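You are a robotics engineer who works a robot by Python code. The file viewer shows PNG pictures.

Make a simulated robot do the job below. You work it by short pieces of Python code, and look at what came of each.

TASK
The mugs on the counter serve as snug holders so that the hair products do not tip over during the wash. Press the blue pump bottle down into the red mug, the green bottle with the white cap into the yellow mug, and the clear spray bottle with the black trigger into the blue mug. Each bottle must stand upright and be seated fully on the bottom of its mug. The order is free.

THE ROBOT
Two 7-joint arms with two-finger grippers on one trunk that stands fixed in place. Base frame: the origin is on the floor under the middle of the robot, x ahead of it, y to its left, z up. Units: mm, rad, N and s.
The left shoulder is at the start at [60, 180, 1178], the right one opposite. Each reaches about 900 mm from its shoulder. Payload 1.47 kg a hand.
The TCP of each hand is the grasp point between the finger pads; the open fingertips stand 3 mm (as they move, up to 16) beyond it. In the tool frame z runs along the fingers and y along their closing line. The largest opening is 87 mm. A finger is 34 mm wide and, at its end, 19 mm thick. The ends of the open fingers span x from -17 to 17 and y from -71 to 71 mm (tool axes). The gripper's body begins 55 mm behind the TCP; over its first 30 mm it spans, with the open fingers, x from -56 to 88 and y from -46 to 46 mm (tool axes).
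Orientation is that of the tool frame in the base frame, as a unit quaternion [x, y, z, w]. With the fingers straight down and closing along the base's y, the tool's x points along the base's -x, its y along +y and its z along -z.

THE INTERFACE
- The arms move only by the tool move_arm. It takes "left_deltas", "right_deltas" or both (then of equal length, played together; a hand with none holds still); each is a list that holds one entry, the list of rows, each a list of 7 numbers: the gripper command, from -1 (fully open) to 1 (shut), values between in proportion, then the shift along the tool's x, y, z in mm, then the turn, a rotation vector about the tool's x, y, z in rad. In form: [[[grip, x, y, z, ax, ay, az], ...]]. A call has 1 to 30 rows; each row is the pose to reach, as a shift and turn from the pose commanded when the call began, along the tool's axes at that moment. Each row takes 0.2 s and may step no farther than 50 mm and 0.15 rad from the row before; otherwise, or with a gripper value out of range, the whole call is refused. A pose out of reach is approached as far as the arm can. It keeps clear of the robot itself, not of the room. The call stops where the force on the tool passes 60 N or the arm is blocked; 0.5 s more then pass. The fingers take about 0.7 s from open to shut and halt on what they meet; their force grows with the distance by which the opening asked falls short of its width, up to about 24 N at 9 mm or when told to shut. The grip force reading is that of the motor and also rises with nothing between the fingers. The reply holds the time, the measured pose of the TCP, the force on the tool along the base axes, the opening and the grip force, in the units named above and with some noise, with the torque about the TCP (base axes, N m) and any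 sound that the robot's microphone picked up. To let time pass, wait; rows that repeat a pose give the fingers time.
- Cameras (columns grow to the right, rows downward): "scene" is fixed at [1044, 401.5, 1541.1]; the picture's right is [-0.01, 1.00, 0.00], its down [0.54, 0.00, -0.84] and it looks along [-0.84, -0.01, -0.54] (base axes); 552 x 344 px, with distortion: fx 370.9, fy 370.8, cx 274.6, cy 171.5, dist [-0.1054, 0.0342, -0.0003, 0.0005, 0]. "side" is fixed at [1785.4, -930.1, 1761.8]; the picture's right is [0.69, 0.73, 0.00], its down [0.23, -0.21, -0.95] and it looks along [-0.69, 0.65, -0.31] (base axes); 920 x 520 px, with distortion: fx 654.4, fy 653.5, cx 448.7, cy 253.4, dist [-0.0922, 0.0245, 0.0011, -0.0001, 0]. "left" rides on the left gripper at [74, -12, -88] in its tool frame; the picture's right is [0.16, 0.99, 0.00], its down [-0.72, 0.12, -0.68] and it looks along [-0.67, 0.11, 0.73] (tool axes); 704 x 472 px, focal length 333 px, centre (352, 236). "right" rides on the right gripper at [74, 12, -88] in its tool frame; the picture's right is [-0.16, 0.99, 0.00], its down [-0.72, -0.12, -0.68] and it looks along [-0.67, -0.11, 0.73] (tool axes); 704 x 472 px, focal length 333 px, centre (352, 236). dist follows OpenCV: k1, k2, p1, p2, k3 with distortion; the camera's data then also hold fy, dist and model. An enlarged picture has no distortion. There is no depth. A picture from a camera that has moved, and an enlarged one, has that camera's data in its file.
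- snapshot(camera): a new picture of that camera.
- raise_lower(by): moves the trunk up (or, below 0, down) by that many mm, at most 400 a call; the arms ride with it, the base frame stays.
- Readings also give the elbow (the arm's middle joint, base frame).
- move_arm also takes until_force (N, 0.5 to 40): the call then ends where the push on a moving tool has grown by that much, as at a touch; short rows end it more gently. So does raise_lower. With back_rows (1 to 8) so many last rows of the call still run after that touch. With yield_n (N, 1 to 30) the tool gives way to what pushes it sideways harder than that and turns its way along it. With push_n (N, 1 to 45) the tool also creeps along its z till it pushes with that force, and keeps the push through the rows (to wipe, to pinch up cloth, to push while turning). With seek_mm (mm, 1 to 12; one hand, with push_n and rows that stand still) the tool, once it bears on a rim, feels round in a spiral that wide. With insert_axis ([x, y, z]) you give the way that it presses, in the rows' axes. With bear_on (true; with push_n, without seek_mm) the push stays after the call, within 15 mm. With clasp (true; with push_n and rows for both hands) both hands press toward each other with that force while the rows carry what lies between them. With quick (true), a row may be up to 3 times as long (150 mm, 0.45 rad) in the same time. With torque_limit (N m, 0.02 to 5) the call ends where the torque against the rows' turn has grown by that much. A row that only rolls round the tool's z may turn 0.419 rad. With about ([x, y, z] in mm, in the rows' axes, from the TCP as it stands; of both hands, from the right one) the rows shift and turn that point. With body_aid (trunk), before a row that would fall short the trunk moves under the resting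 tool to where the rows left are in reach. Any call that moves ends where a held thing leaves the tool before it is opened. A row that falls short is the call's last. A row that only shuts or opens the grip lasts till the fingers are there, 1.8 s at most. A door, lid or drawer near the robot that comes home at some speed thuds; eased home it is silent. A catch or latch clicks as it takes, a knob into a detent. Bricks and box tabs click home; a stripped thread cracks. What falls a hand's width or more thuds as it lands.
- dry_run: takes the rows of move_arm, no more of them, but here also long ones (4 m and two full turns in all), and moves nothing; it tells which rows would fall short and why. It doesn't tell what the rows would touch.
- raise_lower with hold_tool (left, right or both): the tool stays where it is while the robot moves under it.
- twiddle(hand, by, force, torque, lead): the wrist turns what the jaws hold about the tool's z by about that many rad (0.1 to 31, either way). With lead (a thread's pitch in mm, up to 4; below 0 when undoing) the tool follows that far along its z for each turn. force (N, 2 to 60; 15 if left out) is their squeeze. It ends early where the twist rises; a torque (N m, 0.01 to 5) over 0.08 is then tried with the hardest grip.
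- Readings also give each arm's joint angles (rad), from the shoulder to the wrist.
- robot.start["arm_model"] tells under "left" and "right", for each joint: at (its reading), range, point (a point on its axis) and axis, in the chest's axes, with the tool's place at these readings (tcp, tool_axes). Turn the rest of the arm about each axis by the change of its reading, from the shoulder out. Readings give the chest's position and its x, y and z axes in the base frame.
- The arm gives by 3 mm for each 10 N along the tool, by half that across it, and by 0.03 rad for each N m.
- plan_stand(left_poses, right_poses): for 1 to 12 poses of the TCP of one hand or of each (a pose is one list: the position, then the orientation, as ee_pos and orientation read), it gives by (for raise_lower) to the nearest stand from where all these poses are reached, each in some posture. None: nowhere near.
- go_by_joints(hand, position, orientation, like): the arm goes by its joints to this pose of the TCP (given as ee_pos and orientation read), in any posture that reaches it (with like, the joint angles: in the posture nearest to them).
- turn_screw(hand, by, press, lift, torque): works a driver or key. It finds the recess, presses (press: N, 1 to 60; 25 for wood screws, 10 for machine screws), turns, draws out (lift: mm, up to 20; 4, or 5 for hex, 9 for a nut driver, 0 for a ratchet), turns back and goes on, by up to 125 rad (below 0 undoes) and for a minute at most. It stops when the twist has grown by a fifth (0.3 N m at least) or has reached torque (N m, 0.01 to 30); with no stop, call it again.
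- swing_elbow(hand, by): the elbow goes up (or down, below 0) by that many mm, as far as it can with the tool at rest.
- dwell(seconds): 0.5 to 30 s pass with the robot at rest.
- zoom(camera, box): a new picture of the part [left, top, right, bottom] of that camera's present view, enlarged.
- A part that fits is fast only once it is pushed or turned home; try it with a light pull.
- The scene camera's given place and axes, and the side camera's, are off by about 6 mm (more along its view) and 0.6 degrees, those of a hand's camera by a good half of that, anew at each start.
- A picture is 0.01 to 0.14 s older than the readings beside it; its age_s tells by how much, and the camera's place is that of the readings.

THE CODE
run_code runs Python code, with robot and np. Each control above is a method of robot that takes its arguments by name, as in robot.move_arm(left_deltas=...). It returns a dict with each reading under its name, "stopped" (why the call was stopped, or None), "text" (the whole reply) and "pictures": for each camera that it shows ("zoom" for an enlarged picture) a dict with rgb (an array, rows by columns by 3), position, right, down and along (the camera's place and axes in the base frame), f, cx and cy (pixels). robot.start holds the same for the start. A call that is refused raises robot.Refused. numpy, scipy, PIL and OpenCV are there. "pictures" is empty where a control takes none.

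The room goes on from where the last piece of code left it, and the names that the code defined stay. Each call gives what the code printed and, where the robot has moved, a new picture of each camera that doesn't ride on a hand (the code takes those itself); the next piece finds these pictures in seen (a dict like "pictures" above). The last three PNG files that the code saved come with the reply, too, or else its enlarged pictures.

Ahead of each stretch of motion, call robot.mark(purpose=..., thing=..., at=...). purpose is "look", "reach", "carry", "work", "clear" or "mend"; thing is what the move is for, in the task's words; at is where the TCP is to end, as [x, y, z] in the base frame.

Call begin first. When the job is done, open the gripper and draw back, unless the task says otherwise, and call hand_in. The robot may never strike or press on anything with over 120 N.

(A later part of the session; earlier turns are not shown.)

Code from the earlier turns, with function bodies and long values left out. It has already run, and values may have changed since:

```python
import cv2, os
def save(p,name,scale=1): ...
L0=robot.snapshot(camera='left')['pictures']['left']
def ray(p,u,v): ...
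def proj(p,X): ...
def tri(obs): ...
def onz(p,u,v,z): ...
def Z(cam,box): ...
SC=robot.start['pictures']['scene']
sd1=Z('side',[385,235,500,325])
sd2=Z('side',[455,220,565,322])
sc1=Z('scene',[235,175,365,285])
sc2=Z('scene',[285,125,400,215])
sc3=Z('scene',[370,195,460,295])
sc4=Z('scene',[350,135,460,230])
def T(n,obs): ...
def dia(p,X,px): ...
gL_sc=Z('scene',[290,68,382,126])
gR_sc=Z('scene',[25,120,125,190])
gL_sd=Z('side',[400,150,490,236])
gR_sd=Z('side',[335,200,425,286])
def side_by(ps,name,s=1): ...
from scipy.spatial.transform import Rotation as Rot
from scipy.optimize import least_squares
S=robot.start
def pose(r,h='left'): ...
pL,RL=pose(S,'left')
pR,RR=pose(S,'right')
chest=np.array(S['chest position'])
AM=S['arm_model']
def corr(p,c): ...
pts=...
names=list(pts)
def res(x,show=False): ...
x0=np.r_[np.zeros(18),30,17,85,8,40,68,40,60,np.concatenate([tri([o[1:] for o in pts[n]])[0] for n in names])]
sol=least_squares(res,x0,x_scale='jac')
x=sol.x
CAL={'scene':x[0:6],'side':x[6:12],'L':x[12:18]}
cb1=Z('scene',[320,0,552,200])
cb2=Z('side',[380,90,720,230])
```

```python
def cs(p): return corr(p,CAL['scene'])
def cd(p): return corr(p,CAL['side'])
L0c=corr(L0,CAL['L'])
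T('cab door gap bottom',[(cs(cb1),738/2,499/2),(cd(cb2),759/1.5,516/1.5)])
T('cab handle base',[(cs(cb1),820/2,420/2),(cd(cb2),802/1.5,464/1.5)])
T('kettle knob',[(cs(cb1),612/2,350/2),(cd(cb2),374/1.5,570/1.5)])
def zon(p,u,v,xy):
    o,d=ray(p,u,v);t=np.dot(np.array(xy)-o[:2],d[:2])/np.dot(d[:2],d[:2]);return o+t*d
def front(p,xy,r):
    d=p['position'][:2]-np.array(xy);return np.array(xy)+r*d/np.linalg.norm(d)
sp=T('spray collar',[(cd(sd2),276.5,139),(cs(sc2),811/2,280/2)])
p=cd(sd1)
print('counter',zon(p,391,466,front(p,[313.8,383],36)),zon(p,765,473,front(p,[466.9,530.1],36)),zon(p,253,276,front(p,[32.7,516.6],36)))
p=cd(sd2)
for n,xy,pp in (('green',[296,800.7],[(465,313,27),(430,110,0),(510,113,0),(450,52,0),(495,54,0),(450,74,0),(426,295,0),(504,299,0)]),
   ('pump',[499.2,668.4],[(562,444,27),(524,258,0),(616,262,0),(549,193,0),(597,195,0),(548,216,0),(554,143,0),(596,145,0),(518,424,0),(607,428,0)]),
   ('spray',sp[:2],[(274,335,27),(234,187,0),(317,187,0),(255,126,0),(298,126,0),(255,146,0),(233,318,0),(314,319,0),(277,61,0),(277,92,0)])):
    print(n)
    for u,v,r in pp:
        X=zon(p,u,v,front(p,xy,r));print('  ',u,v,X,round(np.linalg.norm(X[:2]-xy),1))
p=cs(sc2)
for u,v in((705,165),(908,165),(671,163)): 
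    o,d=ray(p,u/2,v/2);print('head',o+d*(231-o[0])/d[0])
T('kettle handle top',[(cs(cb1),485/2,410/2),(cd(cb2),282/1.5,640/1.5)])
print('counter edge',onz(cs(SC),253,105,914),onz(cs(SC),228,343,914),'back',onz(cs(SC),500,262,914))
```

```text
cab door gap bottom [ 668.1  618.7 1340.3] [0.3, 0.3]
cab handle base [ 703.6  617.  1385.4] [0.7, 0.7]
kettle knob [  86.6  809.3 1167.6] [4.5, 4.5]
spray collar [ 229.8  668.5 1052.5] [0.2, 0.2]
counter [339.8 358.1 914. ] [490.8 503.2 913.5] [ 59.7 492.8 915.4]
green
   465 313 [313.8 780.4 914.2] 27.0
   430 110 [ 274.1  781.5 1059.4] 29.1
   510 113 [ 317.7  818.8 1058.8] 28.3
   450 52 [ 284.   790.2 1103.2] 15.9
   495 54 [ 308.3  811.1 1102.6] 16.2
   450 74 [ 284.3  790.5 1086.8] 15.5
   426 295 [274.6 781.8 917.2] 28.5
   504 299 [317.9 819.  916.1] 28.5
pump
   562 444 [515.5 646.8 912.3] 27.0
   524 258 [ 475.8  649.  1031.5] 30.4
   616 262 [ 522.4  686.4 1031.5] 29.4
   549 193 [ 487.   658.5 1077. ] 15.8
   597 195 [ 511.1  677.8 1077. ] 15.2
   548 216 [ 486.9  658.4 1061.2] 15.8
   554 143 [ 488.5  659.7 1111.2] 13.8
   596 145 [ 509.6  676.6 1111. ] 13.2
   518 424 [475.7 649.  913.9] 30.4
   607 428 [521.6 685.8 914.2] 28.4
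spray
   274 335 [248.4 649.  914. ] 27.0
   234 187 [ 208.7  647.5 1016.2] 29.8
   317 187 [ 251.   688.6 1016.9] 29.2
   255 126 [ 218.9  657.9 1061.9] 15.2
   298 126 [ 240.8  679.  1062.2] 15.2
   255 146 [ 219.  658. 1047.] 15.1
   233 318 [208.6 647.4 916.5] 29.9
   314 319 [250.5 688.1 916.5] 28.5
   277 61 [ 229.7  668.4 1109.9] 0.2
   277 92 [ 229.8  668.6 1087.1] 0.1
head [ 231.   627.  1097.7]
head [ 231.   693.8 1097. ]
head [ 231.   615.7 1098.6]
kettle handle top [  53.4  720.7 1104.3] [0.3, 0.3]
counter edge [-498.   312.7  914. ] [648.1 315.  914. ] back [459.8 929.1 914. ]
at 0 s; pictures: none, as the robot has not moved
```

```python
M=AM['left'];Q0=np.array(M['at']);PT=np.array(M['point']);AX=np.array(M['axis']);AX/=np.linalg.norm(AX,axis=1)[:,None];RG=np.array(M['range'])
def fk(q,ch=None):
    ch=chest if ch is None else ch
    R=np.eye(3);t=np.zeros(3);P=[];A=[]
    for i in range(7):
        P.append(R@PT[i]+t+ch);A.append(R@AX[i])
        Ri=Rot.from_rotvec(AX[i]*(q[i]-Q0[i])).as_matrix()
        t=t+R@(PT[i]-Ri@PT[i]);R=R@Ri
    return R@np.array(M['tcp'])+t+ch,R@np.array(M['tool_axes']).T,np.array(P),np.array(A)
def ori(th,pitch=0,up=True):
    th=np.radians(th);ph=np.radians(pitch)
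    z=np.array([np.cos(th)*np.cos(ph),np.sin(th)*np.cos(ph),-np.sin(ph)])
    xx=np.array([np.cos(th)*np.sin(ph),np.sin(th)*np.sin(ph),np.cos(ph)])*(1 if up else -1)
    return np.stack([xx,np.cross(z,xx),z],1)
def ik(p,R,q,ch=None,it=60):
    q=q.copy()
    for _ in range(it):
        pp,RR_,P,A=fk(q,ch)
        e=np.r_[(p-pp)/300,Rot.from_matrix(R@RR_.T).as_rotvec()]
        if np.linalg.norm(e)<1e-4:break
        J=np.r_[np.cross(A,pp-P).T/300,A.T]
        for k in range(3):
            dq=J.T@np.linalg.solve(J@J.T+1e-4*np.eye(6),e)
            bad=((q<=RG[:,0]+1e-6)&(dq<0))|((q>=RG[:,1]-1e-6)&(dq>0))
            if not bad.any():break
            J[:,bad]=0
        dq*=min(1,0.4/np.abs(dq).max())
        q=np.clip(q+dq,RG[:,0],RG[:,1])
    return q,np.linalg.norm(e)
Sx=np.array([229.8,668.5]);Gx=np.array([296,800.7]);Px=np.array([499.2,668.4])
Bm=np.array([32.7,516.6]);Rm=np.array([313.8,383.0]);Ym=np.array([466.9,530.1])
def tcp(xy,th,z,back=6): return np.r_[xy-back*ori(th)[:2,2],z]
rng=np.random.default_rng(0)
def explore(n,p,R,N=60):
    out=[]
    for i in range(N):
        q=rng.uniform(RG[:,0],RG[:,1]);q[:4]=Q0[:4]+rng.normal(0,[.6,.4,.6,.1]);q=np.clip(q,RG[:,0],RG[:,1])
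        q,e=ik(p,R,q)
        if e<1e-3:out.append(q)
    print('==',n)
    fam={}
    for q in out: fam.setdefault((q[5]>0,(q[4]>0) if q[5]>0 else (q[6]>0)),[]).append(q)
    for k,v in sorted(fam.items()):
        v.sort(key=lambda q:q[2]);b=min(v,key=lambda q:abs(q[2]))
        print(k,'q3 range %.2f %.2f'%(v[0][2],v[-1][2]),np.array2string(b,precision=2),fk(b)[2][3])
for n,xy,th,z in (('S',Sx,90,1023),('B',Bm,170,1030),('Bh',Bm,170,1135),('G',Gx,80,1035),('G',Gx,105,1035),('G',Gx,50,1035),('Y',Ym,10,1040),('Y',Ym,75,1040),('P',Px,10,1023),('R',Rm,-50,1030),('R',Rm,0,1030)):
    explore(n+str(th),tcp(xy,th,z),ori(th))
```

```text
== S90
(np.False_, np.False_) q3 range -1.61 -0.50 [ 0.65  0.71 -0.5   2.25  0.59 -1.55 -3.  ] [ 255.9  431.4 1357.7]
(np.False_, np.True_) q3 range -2.49 1.38 [ 1.13  0.64  0.05  2.25  0.44 -1.71  3.  ] [ 166.8  482.5 1354.8]
(np.True_, np.False_) q3 range -1.19 0.52 [ 1.06  0.64 -0.03  2.25 -2.68  1.69 -0.1 ] [ 179.1  476.4 1357.2]
(np.True_, np.True_) q3 range -1.78 1.41 [ 2.09  1.33  1.28  2.25  2.86  1.81 -1.26] [ -85.7  514.3 1136.5]
== B170
(np.False_, np.True_) q3 range -1.66 -0.85 [ 0.39  0.84 -0.85  2.23  2.1  -1.21  2.99] [ 314.2  385.1 1342.1]
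(np.True_, np.False_) q3 range -0.98 0.52 [ 1.08  0.62 -0.02  2.23 -1.29  1.7   0.06] [ 171.5  475.6 1363.3]
== Bh170
(np.False_, np.True_) q3 range -1.90 0.12 [ 1.07  0.3   0.02  2.32  1.85 -1.8   2.99] [ 128.4  414.8 1450.8]
(np.True_, np.False_) q3 range -1.10 0.67 [ 1.04  0.3  -0.02  2.32 -1.29  1.79 -0.15] [ 131.4  413.1 1451.5]
(np.True_, np.True_) q3 range -1.97 -1.86 [ 0.02  1.73 -1.86  2.32  0.23  0.69 -1.67] [ 419.2  203.6 1120.4]
== G80
(np.False_, np.False_) q3 range -1.49 -0.62 [ 0.69  0.79 -0.62  1.81  0.37 -1.18 -3.  ] [ 261.5  443.7 1331.9]
(np.False_, np.True_) q3 range -2.31 1.04 [ 1.13  0.69 -0.02  1.81  0.24 -1.29  2.94] [ 169.6  490.1 1339.1]
(np.True_, np.False_) q3 range -1.44 -0.20 [ 0.99  0.7  -0.2   1.81 -2.86  1.26 -0.11] [ 195.7  478.3 1341.3]
(np.True_, np.True_) q3 range 1.45 1.57 [ 2.    1.4   1.45  1.81  2.86  1.26 -1.34] [ -56.2  522.3 1115.4]
== G105
(np.False_, np.True_) q3 range -1.94 1.78 [ 0.94  0.78 -0.08  1.63  0.83 -1.36  2.73] [ 221.1  476.8 1319.2]
(np.True_, np.False_) q3 range -0.80 0.69 [ 1.04  0.77  0.06  1.63 -2.36  1.41 -0.47] [ 202.6  487.9 1315.5]
(np.True_, np.True_) q3 range 1.54 1.95 [ 1.78  1.51  1.54  1.63  2.86  1.7  -1.49] [  21.   529.  1072.9]
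== G50
(np.False_, np.False_) q3 range -1.61 -0.07 [ 1.3   0.68 -0.07  1.77 -0.51 -1.25 -3.  ] [ 126.1  503.4 1337.2]
(np.False_, np.True_) q3 range -2.25 0.58 [ 1.72  0.74  0.51  1.77 -0.62 -1.08  3.  ] [  36.2  518.4 1317.4]
(np.True_, np.False_) q3 range -1.81 2.12 [ 0.51  1.63 -1.69  1.77 -2.86  1.41  1.43] [ 357.   373.4 1090.4]
(np.True_, np.True_) q3 range -0.81 1.26 [1.35 0.68 0.   1.77 2.62 1.23 0.1 ] [ 114.5  505.8 1336.7]
== Y10
(np.False_, np.False_) q3 range -1.80 -0.50 [ 0.6   0.69 -0.5   2.13 -0.76 -1.58 -3.  ] [ 259.9  419.5 1369.1]
(np.False_, np.True_) q3 range -2.08 0.80 [ 1.23  0.64  0.26  2.13 -0.92 -1.27  3.  ] [ 148.7  488.4 1354.8]
(np.True_, np.False_) q3 range -1.83 1.70 [ 0.01  1.79 -1.64  2.13 -2.86  1.94  1.44] [ 414.5  193.9 1093.9]
(np.True_, np.True_) q3 range -1.72 1.50 [ 1.03  0.62  0.02  2.13  2.27  1.37 -0.06] [ 183.5  469.4 1365.4]
== Y75
(np.False_, np.False_) q3 range -1.67 -0.91 [-0.23  1.06 -0.91  2.1   1.04 -1.16 -3.  ] [ 385.8  189.9 1342.1]
(np.False_, np.True_) q3 range -0.33 1.39 [ 0.66  0.77  0.18  2.1   0.67 -1.78  2.76] [ 285.3  417.  1341.8]
(np.True_, np.False_) q3 range -1.48 0.81 [ 0.51  0.76  0.01  2.1  -2.4   1.71 -0.3 ] [ 301.8  390.1 1354.2]
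(np.True_, np.True_) q3 range -1.86 1.61 [ 1.45  1.45  1.27  2.1   2.86  2.01 -1.46] [ 138.   525.9 1086.7]
== P10
(np.False_, np.False_) q3 range -1.15 1.69 [ 1.09  0.78 -0.02  1.62 -1.03 -1.21 -2.86] [ 190.3  495.8 1309.9]
(np.True_, np.False_) q3 range -1.80 -1.80 [ 0.35  1.76 -1.8   1.62 -2.85  1.74  1.47] [ 382.9  308.  1066.3]
(np.True_, np.True_) q3 range -1.74 0.72 [ 1.01  0.79 -0.12  1.62  2.15  1.26  0.31] [ 204.8  488.5 1311.8]
== R-50
(np.False_, np.False_) q3 range -2.21 1.67 [ 1.33  0.61  0.09  2.13 -2.17 -1.48 -3.  ] [ 120.   493.1 1358.8]
(np.True_, np.False_) q3 range -1.69 -1.69 [-0.9  -1.46 -1.69  2.13 -0.19  0.95  1.33] [-138.7  480.1 1105.9]
(np.True_, np.True_) q3 range -2.35 0.78 [1.32 0.61 0.09 2.13 0.97 1.48 0.14] [ 120.7  492.8 1359. ]
== R0
at 0 s; pictures: none, as the robot has not moved
```

```python
def overlay(p,circs,name,box=None,s=3,pts=()):
    im=p['rgb']
    box=box or [0,0,im.shape[1],im.shape[0]]
    a=cv2.resize(im[box[1]:box[3],box[0]:box[2]],None,fx=s,fy=s,interpolation=cv2.INTER_CUBIC)
    t=np.linspace(0,2*np.pi,49)
    for xy,z,r in circs:
        X=np.stack([xy[0]+r*np.cos(t),xy[1]+r*np.sin(t),z+0*t],1)
        for u,v in (proj(p,X)-box[:2])*s: cv2.circle(a,(int(round(u)),int(round(v))),1,(0,255,0),-1)
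    for X in pts:
        u,v=(proj(p,X)[0]-box[:2])*s;cv2.circle(a,(int(round(u)),int(round(v))),2,(255,0,255),-1)
    if name:save(a,name)
    return a
cc=[(Sx,916,29),(Sx,1016,29.4),(Sx,1062,15.2)]
a=overlay(cd(sd2),cc,None,[190,40,360,350],3);b=overlay(cs(sc2),cc,None,[310,37,480,347],3)
save(np.concatenate([a,b],1),'ov1.png')
cam=np.array([74,-12,-88.]);cr=np.array([.16,.99,0]);cdn=np.array([-.72,.12,-.68]);ca=np.array([-.67,.11,.73])
CB=np.array([cam+i*14*cr+j*14*cdn-k*ca for i in(-1,1) for j in(-1,1) for k in(2,28)])
overlay(cd(gL_sd),[],'ov2.png',[280,180,560,490],3,pts=pL+CB@RL.T)
overlay(cd(sd1),[(m,z,r) for m in(Bm,Rm,Ym) for z,r in((1007.5,39.5),(1007.5,35.5),(915,37))],'ov3.png',[150,80,870,490],2)
```

```text
at 0 s; pictures: ov1.png, ov2.png, ov3.png
```

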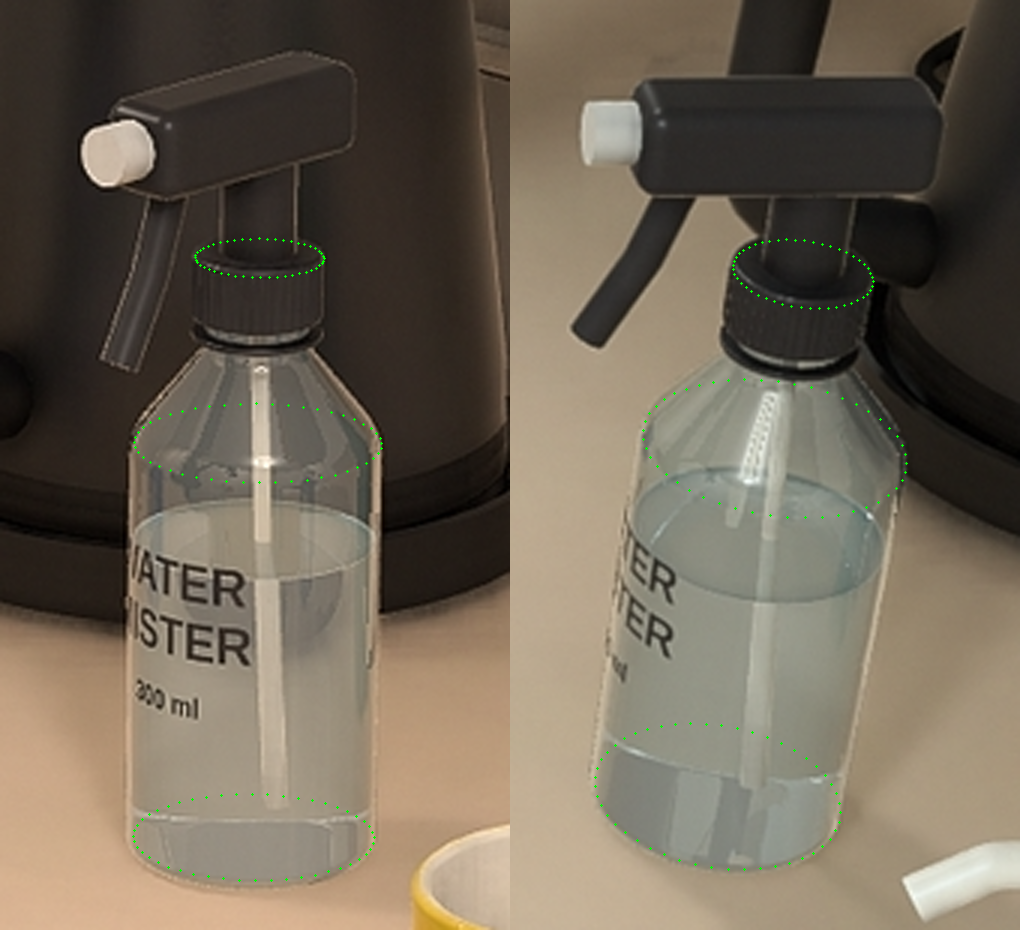

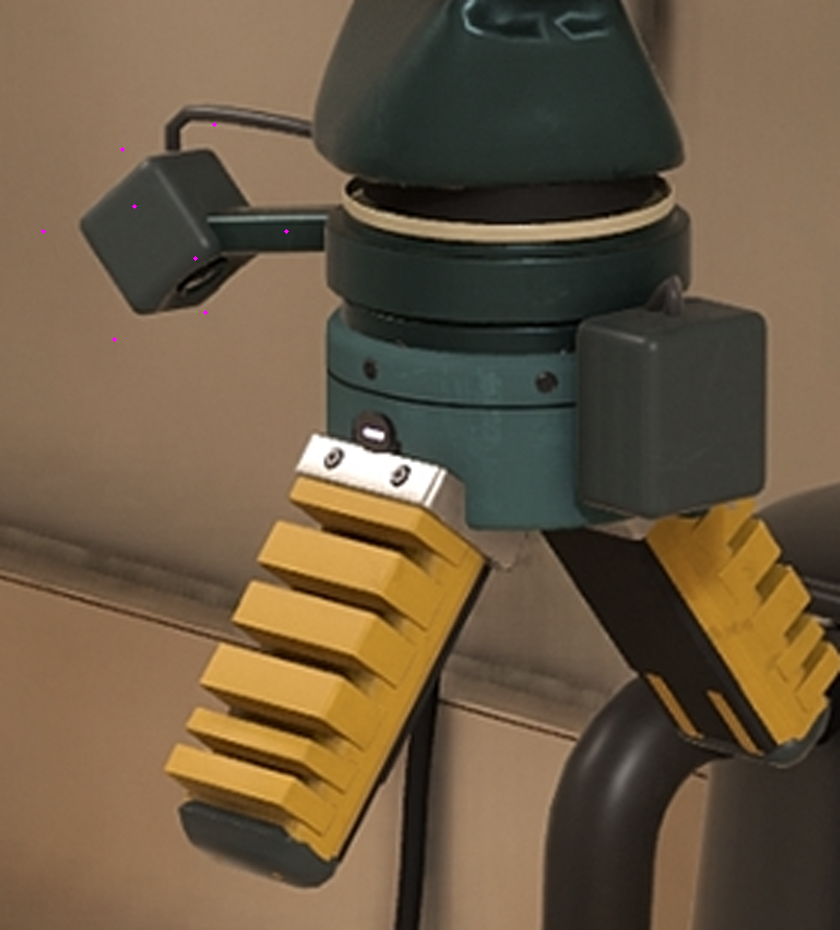

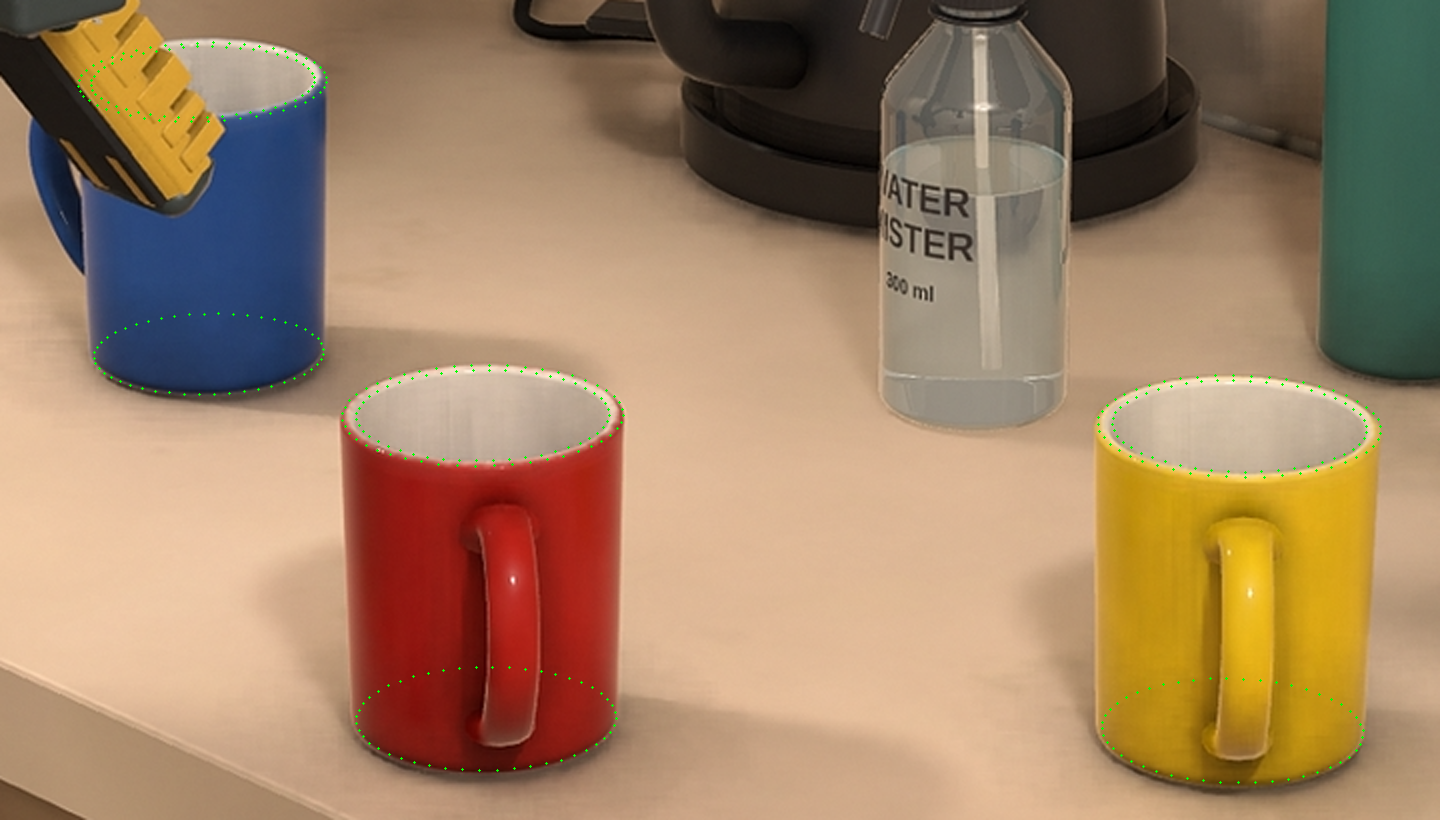

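```python
from scipy.interpolate import PchipInterpolator, CubicSpline
PITCH=5
def O(th,p=PITCH): return ori(th,p,up=False)
def sd_cyl(X,xy,r,z0,z1):
    a=np.linalg.norm(X[:,:2]-xy,axis=1)-r;b=np.maximum(z0-X[:,2],X[:,2]-z1)
    return np.hypot(np.maximum(a,0),np.maximum(b,0))+np.minimum(np.maximum(a,b),0)
def sd_cap(X,a,b,r):
    a=np.array(a,float);b=np.array(b,float);t=np.clip((X-a)@(b-a)/np.dot(b-a,b-a),0,1)
    return np.linalg.norm(X-a-t[:,None]*(b-a),axis=1)-r
def u2(th): return np.array([np.cos(np.radians(th)),np.sin(np.radians(th))])
def mug(xy,h): return lambda X:np.minimum(sd_cyl(X,xy,40,914,1008),sd_cap(X,np.r_[xy+55*u2(h),940],np.r_[xy+55*u2(h),982],18))
def pump(xy,h,dz=0): return lambda X:np.min([sd_cyl(X,xy,30,914+dz,1040+dz),sd_cyl(X,xy,16,1000+dz,1112+dz),sd_cap(X,np.r_[xy,1106+dz],np.r_[xy+50*u2(h),1102+dz],6)],0)
def spray(xy,h,dz=0): return lambda X:np.min([sd_cyl(X,xy,30,914+dz,1024+dz),sd_cyl(X,xy,16,1000+dz,1100+dz),sd_cap(X,np.r_[xy-16*u2(h),1098+dz],np.r_[xy+43*u2(h),1098+dz],13),sd_cap(X,np.r_[xy+30*u2(h),1085+dz],np.r_[xy+45*u2(h),1047+dz],5)],0)
def green(xy,dz=0): return lambda X:np.minimum(sd_cyl(X,xy,29,914+dz,1068+dz),sd_cyl(X,xy,16,1000+dz,1104+dz))
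OB={'red':mug(Rm,-35),'yellow':mug(Ym,-40),'blue':mug(Bm,195),'pump':pump(Px,-91),'spray':spray(Sx,-90),'green':green(Gx),
 'kettle':lambda X:np.minimum(sd_cyl(X,np.array([82,812.]),85,914,1180),sd_cap(X,[50,705,960],[50,705,1100],25)),
 'cab':lambda X:np.hypot(np.maximum(618-X[:,1],0),np.maximum(1340-X[:,2],0)),
 'cabh':lambda X:np.min([sd_cap(X,[x_,585,1385],[x_,585,1530],10) for x_ in(-10,25,60,95,635,704)],0),
 'counter':lambda X:np.hypot(np.maximum(313-X[:,1],0),np.maximum(X[:,2]-914,0)),'wall':lambda X:925-X[:,1]}
def hand_spheres(al):
    s=[]
    al=np.radians(al)
    for sg in(-1,1):
        for l,r in((28,14),(42,14),(56,13),(70,11),(82,10)):
            off=r-9.4
            y=9.4+l*np.sin(al)+off*np.cos(al);z=-74+l*np.cos(al)-off*np.sin(al)
            for xx in(-1,1): s.append([xx*(17.5-r),sg*y,z,r])
    for a in np.arange(0,6.28,.785): s.append([26*np.cos(a),26*np.sin(a),-65,13])
    s+=[[0,0,-95,40],[0,0,-125,42],[0,0,-155,40],[0,0,-192,52],[-42,0,-70,20],[-42,0,-92,20],[80,-13,-95,19],[55,-8,-100,10],[75,-12,-118,8]]
    return np.array(s)
def clear(qs,als,skip=(),held=None,ch=None,show=True):
    best={}
    for i,(q,al) in enumerate(zip(qs,als)):
        p,R,P,A=fk(q,ch);h=hand_spheres(al)
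        X=[p+h[:,:3]@R.T];r=[h[:,3]];lab=['finger']*20+['body']*11+['wrist']+['box']*2+['cam']*3
        t=np.linspace(0,1,10)[:,None]
        X+=[P[5]+t*(P[3]-P[5]),P[3]+t*(P[1]-P[3])];r+=[np.linspace(44,60,10),np.full(10,62)];lab+=['fore']*10+['upper']*10
        if held is not None:
            a=np.arange(0,6.28,.5);c=p+6*R[:,2]
            for zz in(-held,-held/2,0):
                X.append(c+np.stack([30*np.cos(a),30*np.sin(a),zz+0*a],1));r.append(0*a);lab+=['held']*len(a)
        X=np.concatenate(X);r=np.concatenate(r)
        for k,f in OB.items():
            if k in skip: continue
            d=f(X)-r;j=d.argmin()
            if k not in best or d[j]<best[k][0]:best[k]=(round(float(d[j])),lab[j],i)
    if show:print({k:v for k,v in best.items() if v[0]<90})
    return best
def ik3(p,R,q,ch=None,q3=0.0):
    q=q.copy()
    for _ in range(80):
        pp,R_,P,A=fk(q,ch)
        e=np.r_[(p-pp)/300,Rot.from_matrix(R@R_.T).as_rotvec(),0.1*(q3-q[2])]
        if np.linalg.norm(e)<1e-4:break
        J=np.r_[np.cross(A,pp-P).T/300,A.T,[[0,0,.1,0,0,0,0]]]
        dq=J.T@np.linalg.solve(J@J.T+1e-4*np.eye(7),e);dq*=min(1,.3/np.abs(dq).max())
        q=np.clip(q+dq,RG[:,0],RG[:,1])
    return q
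def follow(path,q,ch=None,q3=0.):
    qs=[]
    for p,R in path: q=ik3(p,R,q,ch,q3);qs.append(q)
    return np.array(qs)
def rows_from(path,grips,base):
    p0,R0=base
    return [[float(g),*map(float,R0.T@(p-p0)),*map(float,Rot.from_matrix(R0.T@R).as_rotvec())] for (p,R),g in zip(path,grips)]
def qs2(q): return np.array2string(np.array(q),precision=2)
qstart=np.array(S['left_joint angles'])
for th in (25,30,34):
  for back,zz in((60,1070),(70,1085)):
    pre=tcp(Px,th,zz,back);qp=ik3(pre,O(th),np.array([1.1,.6,0,1.9,-.7,-1.3,.2]))
    qs=[qstart+t*(qp-qstart) for t in np.linspace(0,1,25)]
    print(th,back,pre,qs2(qp));clear(qs,[37.6]*25)
    g=tcp(Px,th,1024)
    qs=follow([(pre+t*(g-pre),O(th)) for t in np.linspace(0,1,8)],qp);clear(qs,[37.6]*8)
```

```text
25 60 [ 444.8  643.  1070. ] [ 1.07  0.53  0.    1.98 -0.71 -1.14  0.07]
{'yellow': (47, 'finger', 23), 'pump': (39, 'finger', 24), 'spray': (-18, 'cam', 13), 'green': (38, 'finger', 15), 'kettle': (89, 'finger', 5), 'cab': (0, 'wrist', 2), 'cabh': (39, 'fore', 0), 'counter': (66, 'cam', 24)}
{'yellow': (30, 'finger', 6), 'pump': (17, 'finger', 7), 'spray': (12, 'wrist', 0), 'cab': (73, 'fore', 7), 'cabh': (69, 'upper', 1), 'counter': (20, 'cam', 7)}
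25 70 [ 435.8  638.8 1085. ] [ 1.08  0.48 -0.    2.02 -0.72 -1.13  0.09]
{'yellow': (59, 'finger', 23), 'pump': (43, 'finger', 23), 'spray': (-16, 'cam', 13), 'green': (45, 'finger', 15), 'kettle': (88, 'finger', 6), 'cab': (1, 'wrist', 2), 'cabh': (39, 'fore', 0), 'counter': (81, 'cam', 24)}
{'yellow': (30, 'finger', 6), 'pump': (17, 'finger', 7), 'spray': (10, 'wrist', 0), 'cab': (73, 'fore', 7), 'cabh': (70, 'upper', 2), 'counter': (20, 'cam', 7)}
30 60 [ 447.2  638.4 1070. ] [ 1.03  0.52  0.    2.03 -0.56 -1.15 -0.  ]
{'yellow': (45, 'finger', 23), 'pump': (36, 'finger', 24), 'spray': (-9, 'cam', 13), 'green': (47, 'finger', 14), 'cab': (1, 'wrist', 1), 'cabh': (39, 'fore', 0), 'counter': (66, 'cam', 24)}
{'yellow': (28, 'body', 7), 'pump': (17, 'finger', 7), 'spray': (33, 'wrist', 0), 'cab': (78, 'fore', 7), 'cabh': (77, 'upper', 1), 'counter': (20, 'cam', 7)}
30 70 [ 438.6  633.4 1085. ] [ 1.04  0.47 -0.    2.07 -0.57 -1.14  0.01]
{'yellow': (56, 'finger', 22), 'pump': (39, 'finger', 23), 'spray': (-8, 'cam', 13), 'green': (54, 'finger', 14), 'cab': (2, 'wrist', 1), 'cabh': (39, 'fore', 0), 'counter': (81, 'cam', 24)}
{'yellow': (28, 'body', 7), 'pump': (17, 'finger', 7), 'spray': (33, 'wrist', 1), 'cab': (78, 'fore', 7), 'cabh': (78, 'upper', 3), 'counter': (20, 'cam', 7)}
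34 60 [ 449.5  634.8 1070. ] [ 1.    0.52  0.    2.05 -0.44 -1.16 -0.06]
{'red': (81, 'wrist', 24), 'yellow': (42, 'cam', 24), 'pump': (34, 'finger', 23), 'spray': (-3, 'cam', 12), 'green': (54, 'finger', 14), 'cab': (2, 'wrist', 1), 'cabh': (39, 'fore', 0), 'counter': (66, 'cam', 24)}
{'red': (79, 'wrist', 2), 'yellow': (22, 'body', 7), 'pump': (17, 'finger', 7), 'spray': (51, 'wrist', 0), 'cab': (82, 'fore', 7), 'cabh': (84, 'upper', 2), 'counter': (20, 'cam', 7)}
34 70 [ 441.2  629.3 1085. ] [ 1.    0.47 -0.    2.1  -0.45 -1.16 -0.05]
{'red': (87, 'wrist', 24), 'yellow': (49, 'cam', 24), 'pump': (37, 'finger', 23), 'spray': (2, 'cam', 13), 'green': (61, 'finger', 14), 'cab': (2, 'wrist', 1), 'cabh': (39, 'fore', 0), 'counter': (81, 'cam', 24)}
{'red': (81, 'wrist', 3), 'yellow': (22, 'body', 7), 'pump': (17, 'finger', 7), 'spray': (50, 'wrist', 1), 'cab': (82, 'fore', 7), 'cabh': (84, 'upper', 2), 'counter': (20, 'cam', 7)}
at 0 s; pictures: none, as the robot has not moved
```

```python
def resample(dense,step=32,rot=0.11,ease=(True,True)):
    c=[0]
    for (p0,R0),(p1,R1) in zip(dense[:-1],dense[1:]):
        c.append(c[-1]+max(np.linalg.norm(p1-p0)/step,Rot.from_matrix(R0.T@R1).magnitude()/rot,1e-9))
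    c=np.array(c);pre=[.35,.7] if ease[0] else [];post=[.75,.5,.25] if ease[1] else []
    n=max(1,int(np.ceil(c[-1]-sum(pre)-sum(post))))
    w=np.cumsum(pre+[1]*n+post);w=w/w[-1]*c[-1]
    return [dense[min(len(dense)-1,int(np.searchsorted(c,v-1e-9)))] for v in w]
def wp(w,R): return np.array(w,float)+192.4*R[:,2]
thP=30
gP=tcp(Px,thP,1024)
q1=ik3(wp([232,528,1300],O(32,68)),O(32,68),np.array([1.05,-.05,0,2.05,-.25,.4,-.7]))
q2=ik3(wp([272,525,1185],O(40,25)),O(40,25),np.array([1.,.25,0,2.1,-.5,-.6,-.1]))
q3_=ik3(tcp(Px,thP,1072,66),O(thP),np.array([1.03,.52,0,2.03,-.56,-1.15,0]))
q4=ik3(tcp(Px,thP,1038,36),O(thP),q3_)
q5=ik3(gP,O(thP),q4)
q1[4:]=[-.27,.35,-.72]; q2[4]=-.46;q2[6]=-.2
for q in(q1,q2,q3_,q4,q5):print(qs2(q),fk(q)[0])
f=PchipInterpolator([0,1,2.4,3.4,3.8,4.1],[qstart,q1,q2,q3_,q4,q5])
dense=[fk(q)[:2] for q in f(np.linspace(0,4.1,600))]
path=resample(dense,step=22,rot=0.11)
qs=follow(path,qstart);clear(qs,[37.6]*len(qs))
for (p,R),q in zip(path,qs):print(p,qs2(q),fk(q)[2][5])
cmd=(pL.copy(),RL.copy())
rows=rows_from(path,[-1]*len(path),cmd)
d=robot.dry_run(left_deltas=[rows]);print(d)
ext=[(tcp(Px,30,1140),O(30)),(tcp(np.array([440,510.]),-5,1140),O(-5)),(tcp(Rm,-40,1140),O(-40)),(tcp(Rm,-40,1028),O(-40))]
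print(robot.dry_run(left_deltas=[rows_from(path+ext,[-1]*30,cmd)])['text'])
```

```text
[ 1.02 -0.04 -0.    2.13 -0.27  0.35 -0.72] [ 282.7  588.7 1124.6]
[ 0.98  0.25  0.    2.13 -0.46 -0.64 -0.2 ] [ 414.4  625.7 1103.8]
[ 1.04  0.51 -0.    2.05 -0.56 -1.16 -0.  ] [ 442.   635.4 1072. ]
[ 1.02  0.63 -0.    1.92 -0.54 -1.15 -0.01] [ 468.   650.4 1038. ]
[ 0.99  0.7  -0.    1.81 -0.53 -1.1   0.  ] [ 494.   665.4 1024. ]
{'red': (87, 'wrist', 18), 'yellow': (24, 'finger', 19), 'pump': (17, 'finger', 22), 'spray': (28, 'finger', 3), 'cab': (8, 'wrist', 0), 'cabh': (44, 'fore', 0), 'counter': (20, 'cam', 22)}
[ 193.   563.4 1149.6] [ 1.16 -0.11  0.    2.04 -0.18  0.87 -1.06] [ 190.2  558.2 1341.9]
[ 206.9  565.3 1144.2] [ 1.13 -0.1   0.    2.06 -0.19  0.79 -1.01] [ 198.3  551.4 1335.9]
[ 226.7  568.3 1136.5] [ 1.09 -0.09  0.    2.08 -0.21  0.69 -0.93] [ 209.   542.6 1326.4]
[ 247.3  572.6 1129.7] [ 1.06 -0.08  0.    2.11 -0.23  0.57 -0.86] [ 218.9  535.  1316.2]
[ 267.5  579.7 1125.3] [ 1.04 -0.06  0.    2.12 -0.25  0.45 -0.78] [ 227.1  529.8 1306.6]
[ 285.7  590.9 1124.8] [ 1.02 -0.04  0.    2.13 -0.27  0.33 -0.71] [ 232.9  527.9 1298.7]
[ 302.7  602.1 1124.7] [ 1.01 -0.02  0.    2.13 -0.3   0.21 -0.64] [ 237.9  527.9 1290. ]
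[ 321.7  612.4 1123.4] [ 1.01  0.02 -0.    2.13 -0.32  0.08 -0.56] [ 243.7  528.1 1277.8]
[ 340.6  620.2 1121.3] [ 1.    0.05  0.    2.13 -0.34 -0.05 -0.49] [ 249.7  528.3 1263.7]
[ 358.7  625.5 1118.6] [ 0.99  0.09 -0.    2.13 -0.37 -0.18 -0.42] [ 255.3  528.3 1248.5]
[ 377.2  628.4 1115.1] [ 0.99  0.14 -0.    2.13 -0.4  -0.32 -0.35] [ 261.   527.9 1230.9]
[ 393.9  628.8 1111. ] [ 0.99  0.18 -0.    2.13 -0.42 -0.45 -0.28] [ 266.1  527.1 1212.6]
[ 409.4  626.9 1105.9] [ 0.98  0.23 -0.    2.13 -0.45 -0.59 -0.22] [ 270.6  525.7 1192.5]
[ 421.9  624.7 1101.2] [ 0.99  0.29 -0.    2.13 -0.48 -0.73 -0.16] [ 273.5  524.8 1172. ]
[ 429.6  626.2 1100.3] [ 1.    0.33 -0.    2.12 -0.5  -0.86 -0.11] [ 273.8  526.8 1153.9]
[ 434.4  629.3 1099.1] [ 1.01  0.38  0.    2.1  -0.53 -0.99 -0.06] [ 273.1  530.7 1134.8]
[ 438.4  633.8 1089.2] [ 1.03  0.46  0.    2.07 -0.56 -1.12 -0.01] [ 273.2  536.8 1107.4]
[ 443.2  635.7 1067.8] [ 1.04  0.52  0.    2.04 -0.56 -1.16 -0.  ] [ 277.2  540.1 1085.3]
[ 454.1  641.8 1050.1] [ 1.03  0.58 -0.    1.99 -0.56 -1.15 -0.01] [ 288.1  546.3 1068.4]
[ 468.9  651.  1037.3] [ 1.02  0.64 -0.    1.92 -0.54 -1.15 -0.01] [ 302.9  555.1 1054. ]
[ 481.3  658.2 1029.3] [ 1.01  0.67 -0.    1.86 -0.54 -1.13 -0.01] [ 315.3  562.3 1045.8]
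[ 490.1  663.1 1025.3] [ 1.    0.69 -0.    1.82 -0.53 -1.11 -0.  ] [ 324.1  567.3 1042. ]
[ 494.   665.4 1024. ] [ 0.99  0.7   0.    1.81 -0.53 -1.1   0.  ] [ 328.   569.6 1040.8]
{'stopped': None, 'text': 'every row is in reach', 'every row is in reach': '', 'pictures': {}}
every row is in reach
at 0 s; pictures: scene, side
```

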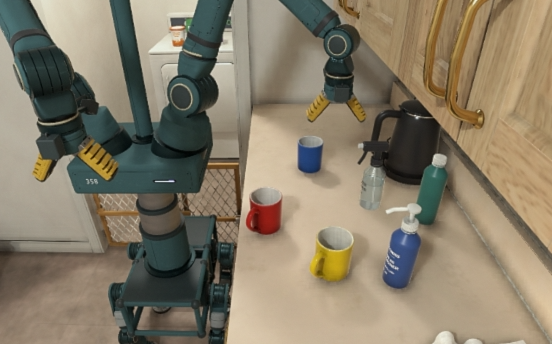

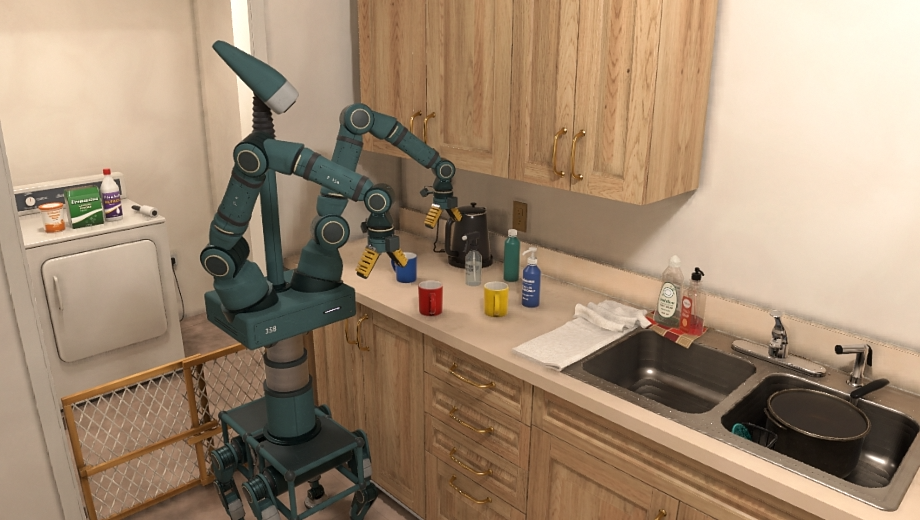

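```python
last=S
def report(r):
    p,R=pose(r)
    print('t',r['time'],'stop',r['stopped'],'pos',p,'err',p-cmd[0],'roterr',np.array2string(Rot.from_matrix(R@cmd[1].T).as_rotvec(),precision=3))
    print(' F',r['left_ft_force'],'Tq',r['left_ft_torque'],'w',r['left_width'],'gf',r['left_gripper_force'],'q',r['left_joint angles'],'elbow',r['left_elbow'],'chest',r.get('chest position'))
def go(path,grips,**kw):
    global cmd,last
    if np.isscalar(grips):grips=[grips]*len(path)
    r=robot.move_arm(left_deltas=[rows_from(path,grips,cmd)],**kw)
    cmd=(path[-1][0].copy(),path[-1][1].copy());last=r
    report(r);return r
dense=[fk(q)[:2] for q in f(np.linspace(0,3.6,600))]
dense[-1]=(tcp(Px,thP,1050,52),O(thP))
path=resample(dense,step=24,rot=0.115)
robot.mark(purpose='reach',thing='blue pump bottle',at=[float(v) for v in gP])
r=go(path,-1);print(r['text']);print(r['pictures'].keys())
L1=robot.snapshot(camera='left')['pictures']['left'];save(L1,'L1.png',1.5)
```

```text
t 4.5 stop None pos [ 455.   642.  1050.2] err [ 0.8 -0.4  0.2] roterr [-0.002  0.003 -0.001]
 F [0.0, 0.4, -0.1] Tq [0.02, 0.01, 0.0] w 86.7 gf 0.0 q [1.114, 0.585, 0.103, 1.984, -0.564, -1.131, -0.056] elbow [164.9, 472.3, 1370.2] chest [28.7, 1.0, 1178.4]
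time: 4.5
left_ee_pos: [455.0, 642.0, 1050.2]
left_orientation: [-0.191, 0.713, 0.174, 0.651]
left_ft_force: [0.0, 0.4, -0.1]
left_ft_torque: [0.02, 0.01, 0.0]
left_width: 86.7
left_gripper_force: 0.0
left_joint angles: [1.114, 0.585, 0.103, 1.984, -0.564, -1.131, -0.056]
left_elbow: [164.9, 472.3, 1370.2]
right_ee_pos: [499.9, 48.8, 1188.7]
right_orientation: [0.001, 1.0, 0.0, 0.001]
right_ft_force: [0.3, -0.5, -0.1]
right_ft_torque: [0.02, -0.01, 0.0]
right_width: 86.9
right_gripper_force: 0.0
right_joint angles: [-0.627, 0.59, -0.075, 1.621, -0.279, 1.136, 0.705]
right_elbow: [249.9, -151.1, 1489.6]
left joints allow a turn about the tool's z of: [4.712, -5.76]
trunk travel left (down, up): [-177.0, 53.0]
chest position: [28.7, 1.0, 1178.4]
chest axes: [[1.0, 0.0, 0.0], [0.0, 1.0, 0.0], [0.0, 0.0, 1.0]]
dict_keys([])
at 4 s; pictures: scene, side, L1.png
```

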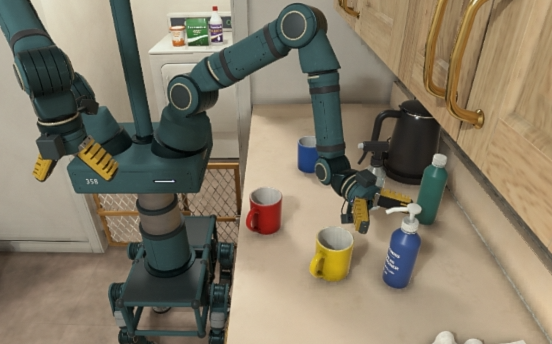

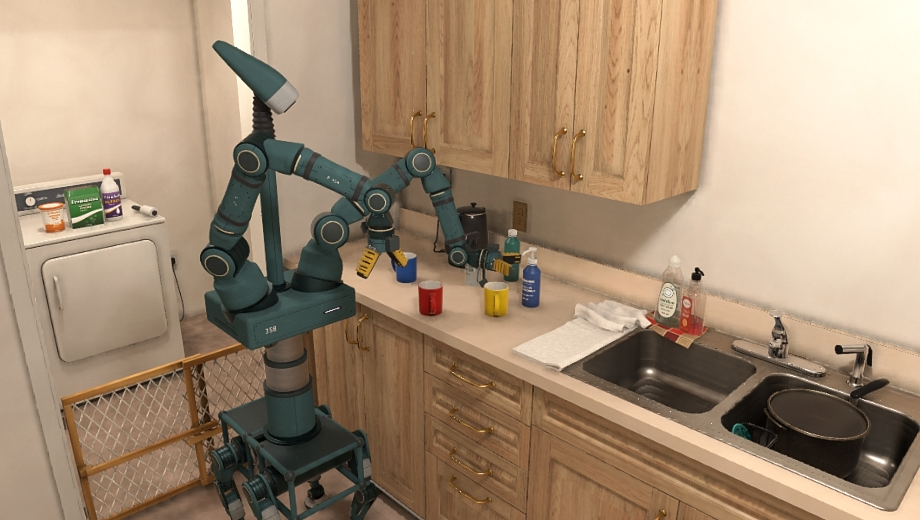

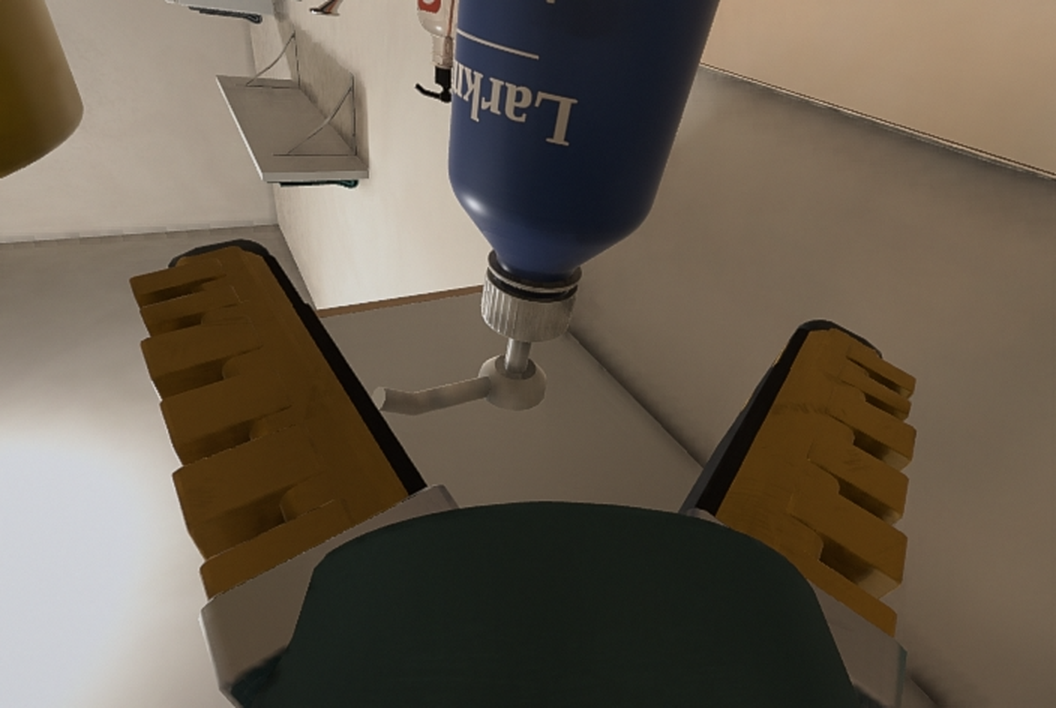

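```python
CT=np.r_[RL.T@CAL['L'][:3],RL.T@CAL['L'][3:]]
def cl(p,r):
    _,R=pose(r);return corr(p,np.r_[R@CT[:3],R@CT[3:]])
p1,R1=pose(last);L1c=cl(L1,last)
for (a,b) in (((130,278),(915,377)),((140,340),(914,428)),((160,402),(908,477)),((172,472),(906,535)),((201,568),(895,612))):
    o,d1=ray(L1c,a[0]/1.5,a[1]/1.5);_,d2=ray(L1c,b[0]/1.5,b[1]/1.5)
    o=R1.T@(o-p1);d1=R1.T@d1;d2=R1.T@d2
    print(o+d1*(16-o[0])/d1[0],o+d2*(16-o[0])/d2[0])
overlay(L1c,[(Px,1031,29.7),(Px,1000,29.7),(Px,1077,15.5),(Px,1061,15.5),(Px,1108,13.5),(Ym,1007,39.7)],'ov1.png',None,2)
zz=cd(Z('side',[450,225,560,320]))
a=overlay(zz,[(Px,1031,29.7)],'ov2.png',None,1.5,pts=[p1,p1+R1@[-30.7,-19.1,-90],p1+R1@[9.46,-37.8,-71.5],p1+R1@[-9.46,-37.8,-71.5]])
```

```text
[ 16.  -74.7 -15.7] [ 16.   74.5 -17. ]
[ 16.  -65.4 -30.3] [ 16.   65.3 -31.2]
[ 16.  -56.8 -41.7] [ 16.   57.3 -42.3]
[ 16.  -50.1 -52.4] [ 16.   50.5 -52.8]
[ 16.  -41.5 -63.8] [ 16.   42.2 -63.8]
at 4 s; pictures: ov1.png, ov2.png
```

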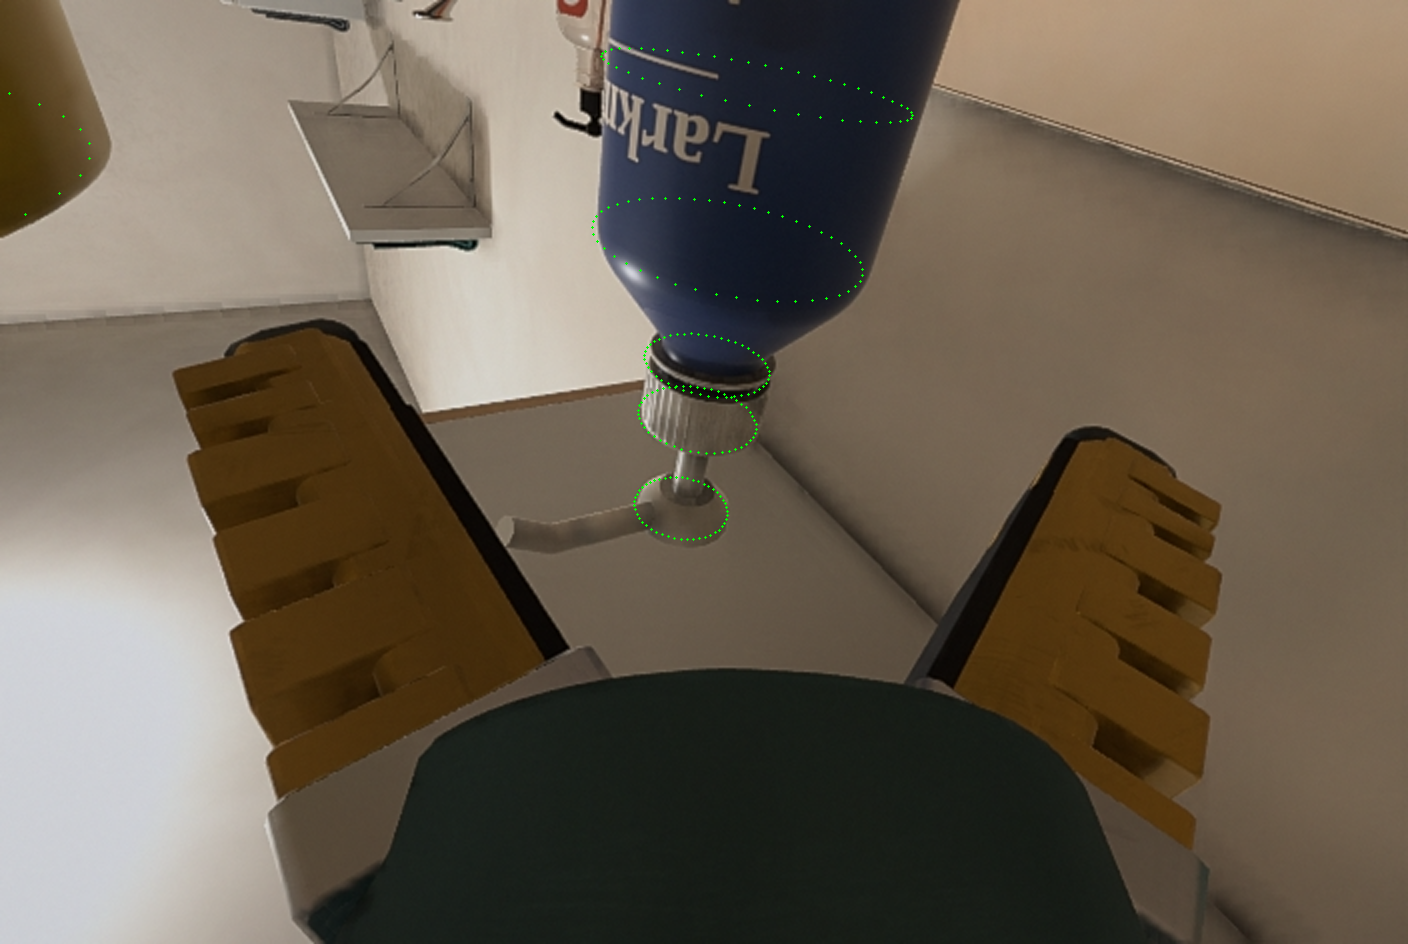

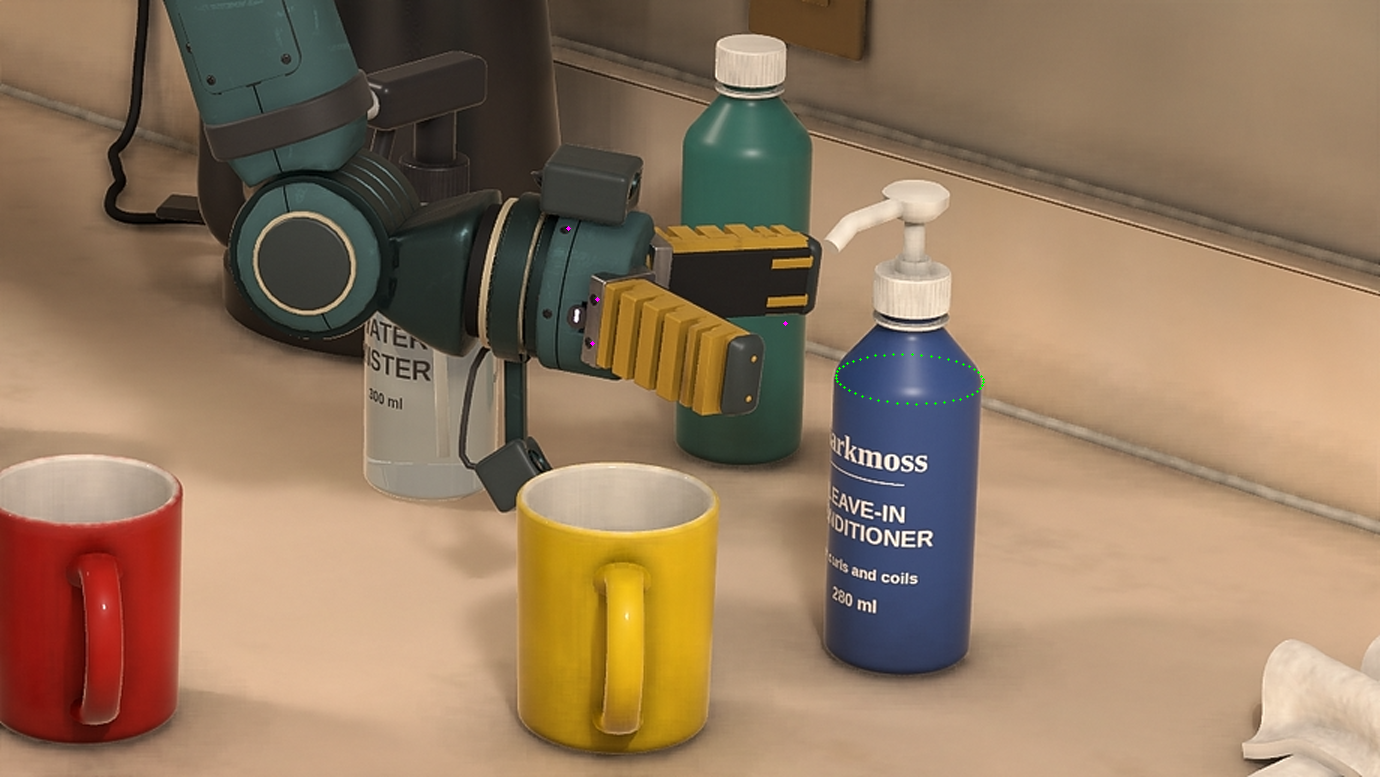

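```python
Px=Px+[0.3,1.2]
gP=tcp(Px,thP,1026,4)
path=[(tcp(Px,thP,z,b),O(thP)) for z,b in((1045,44),(1037,30),(1030,17),(1027,8),(1026,4),(1026,4),(1026,4),(1026,4),(1026,4))]
robot.mark(purpose='reach',thing='blue pump bottle',at=[float(v) for v in gP])
r=go(path,[-1,-1,-1,-.9,-.75,-.55,-.35,-.15,0.3])
L2=cl(robot.snapshot(camera='left')['pictures']['left'],r)
overlay(L2,[(Px,1031,29.7),(Px,1000,29.7),(Px,970,29.7),(Px,1077,15.5)],'ov1.png',None,1.5)
zz=cd(Z('side',[450,225,560,320]))
a=overlay(zz,[(Px,1031,29.7),(Px,916,29),(Px,1111,13.5)],'ov2.png',None,1.5)
zs=cs(Z('scene',[350,185,460,300]))
a=overlay(zs,[(Px,1031,29.7),(Px,916,29),(Px,1111,13.5)],'ov3.png',None,2)
```

```text
t 7.8 stop None pos [ 496.5  669.1 1026.7] err [0.5 1.5 0.7] roterr [-0.003  0.004 -0.001]
 F [-1.0, -0.9, 0.2] Tq [0.0, 0.0, -0.01] w 50.2 gf 25.6 q [1.075, 0.7, 0.106, 1.799, -0.55, -1.058, -0.044] elbow [188.7, 482.7, 1339.0] chest [28.7, 0.9, 1178.4]
at 8 s; pictures: scene, side, ov1.png, ov2.png, ov3.png
```

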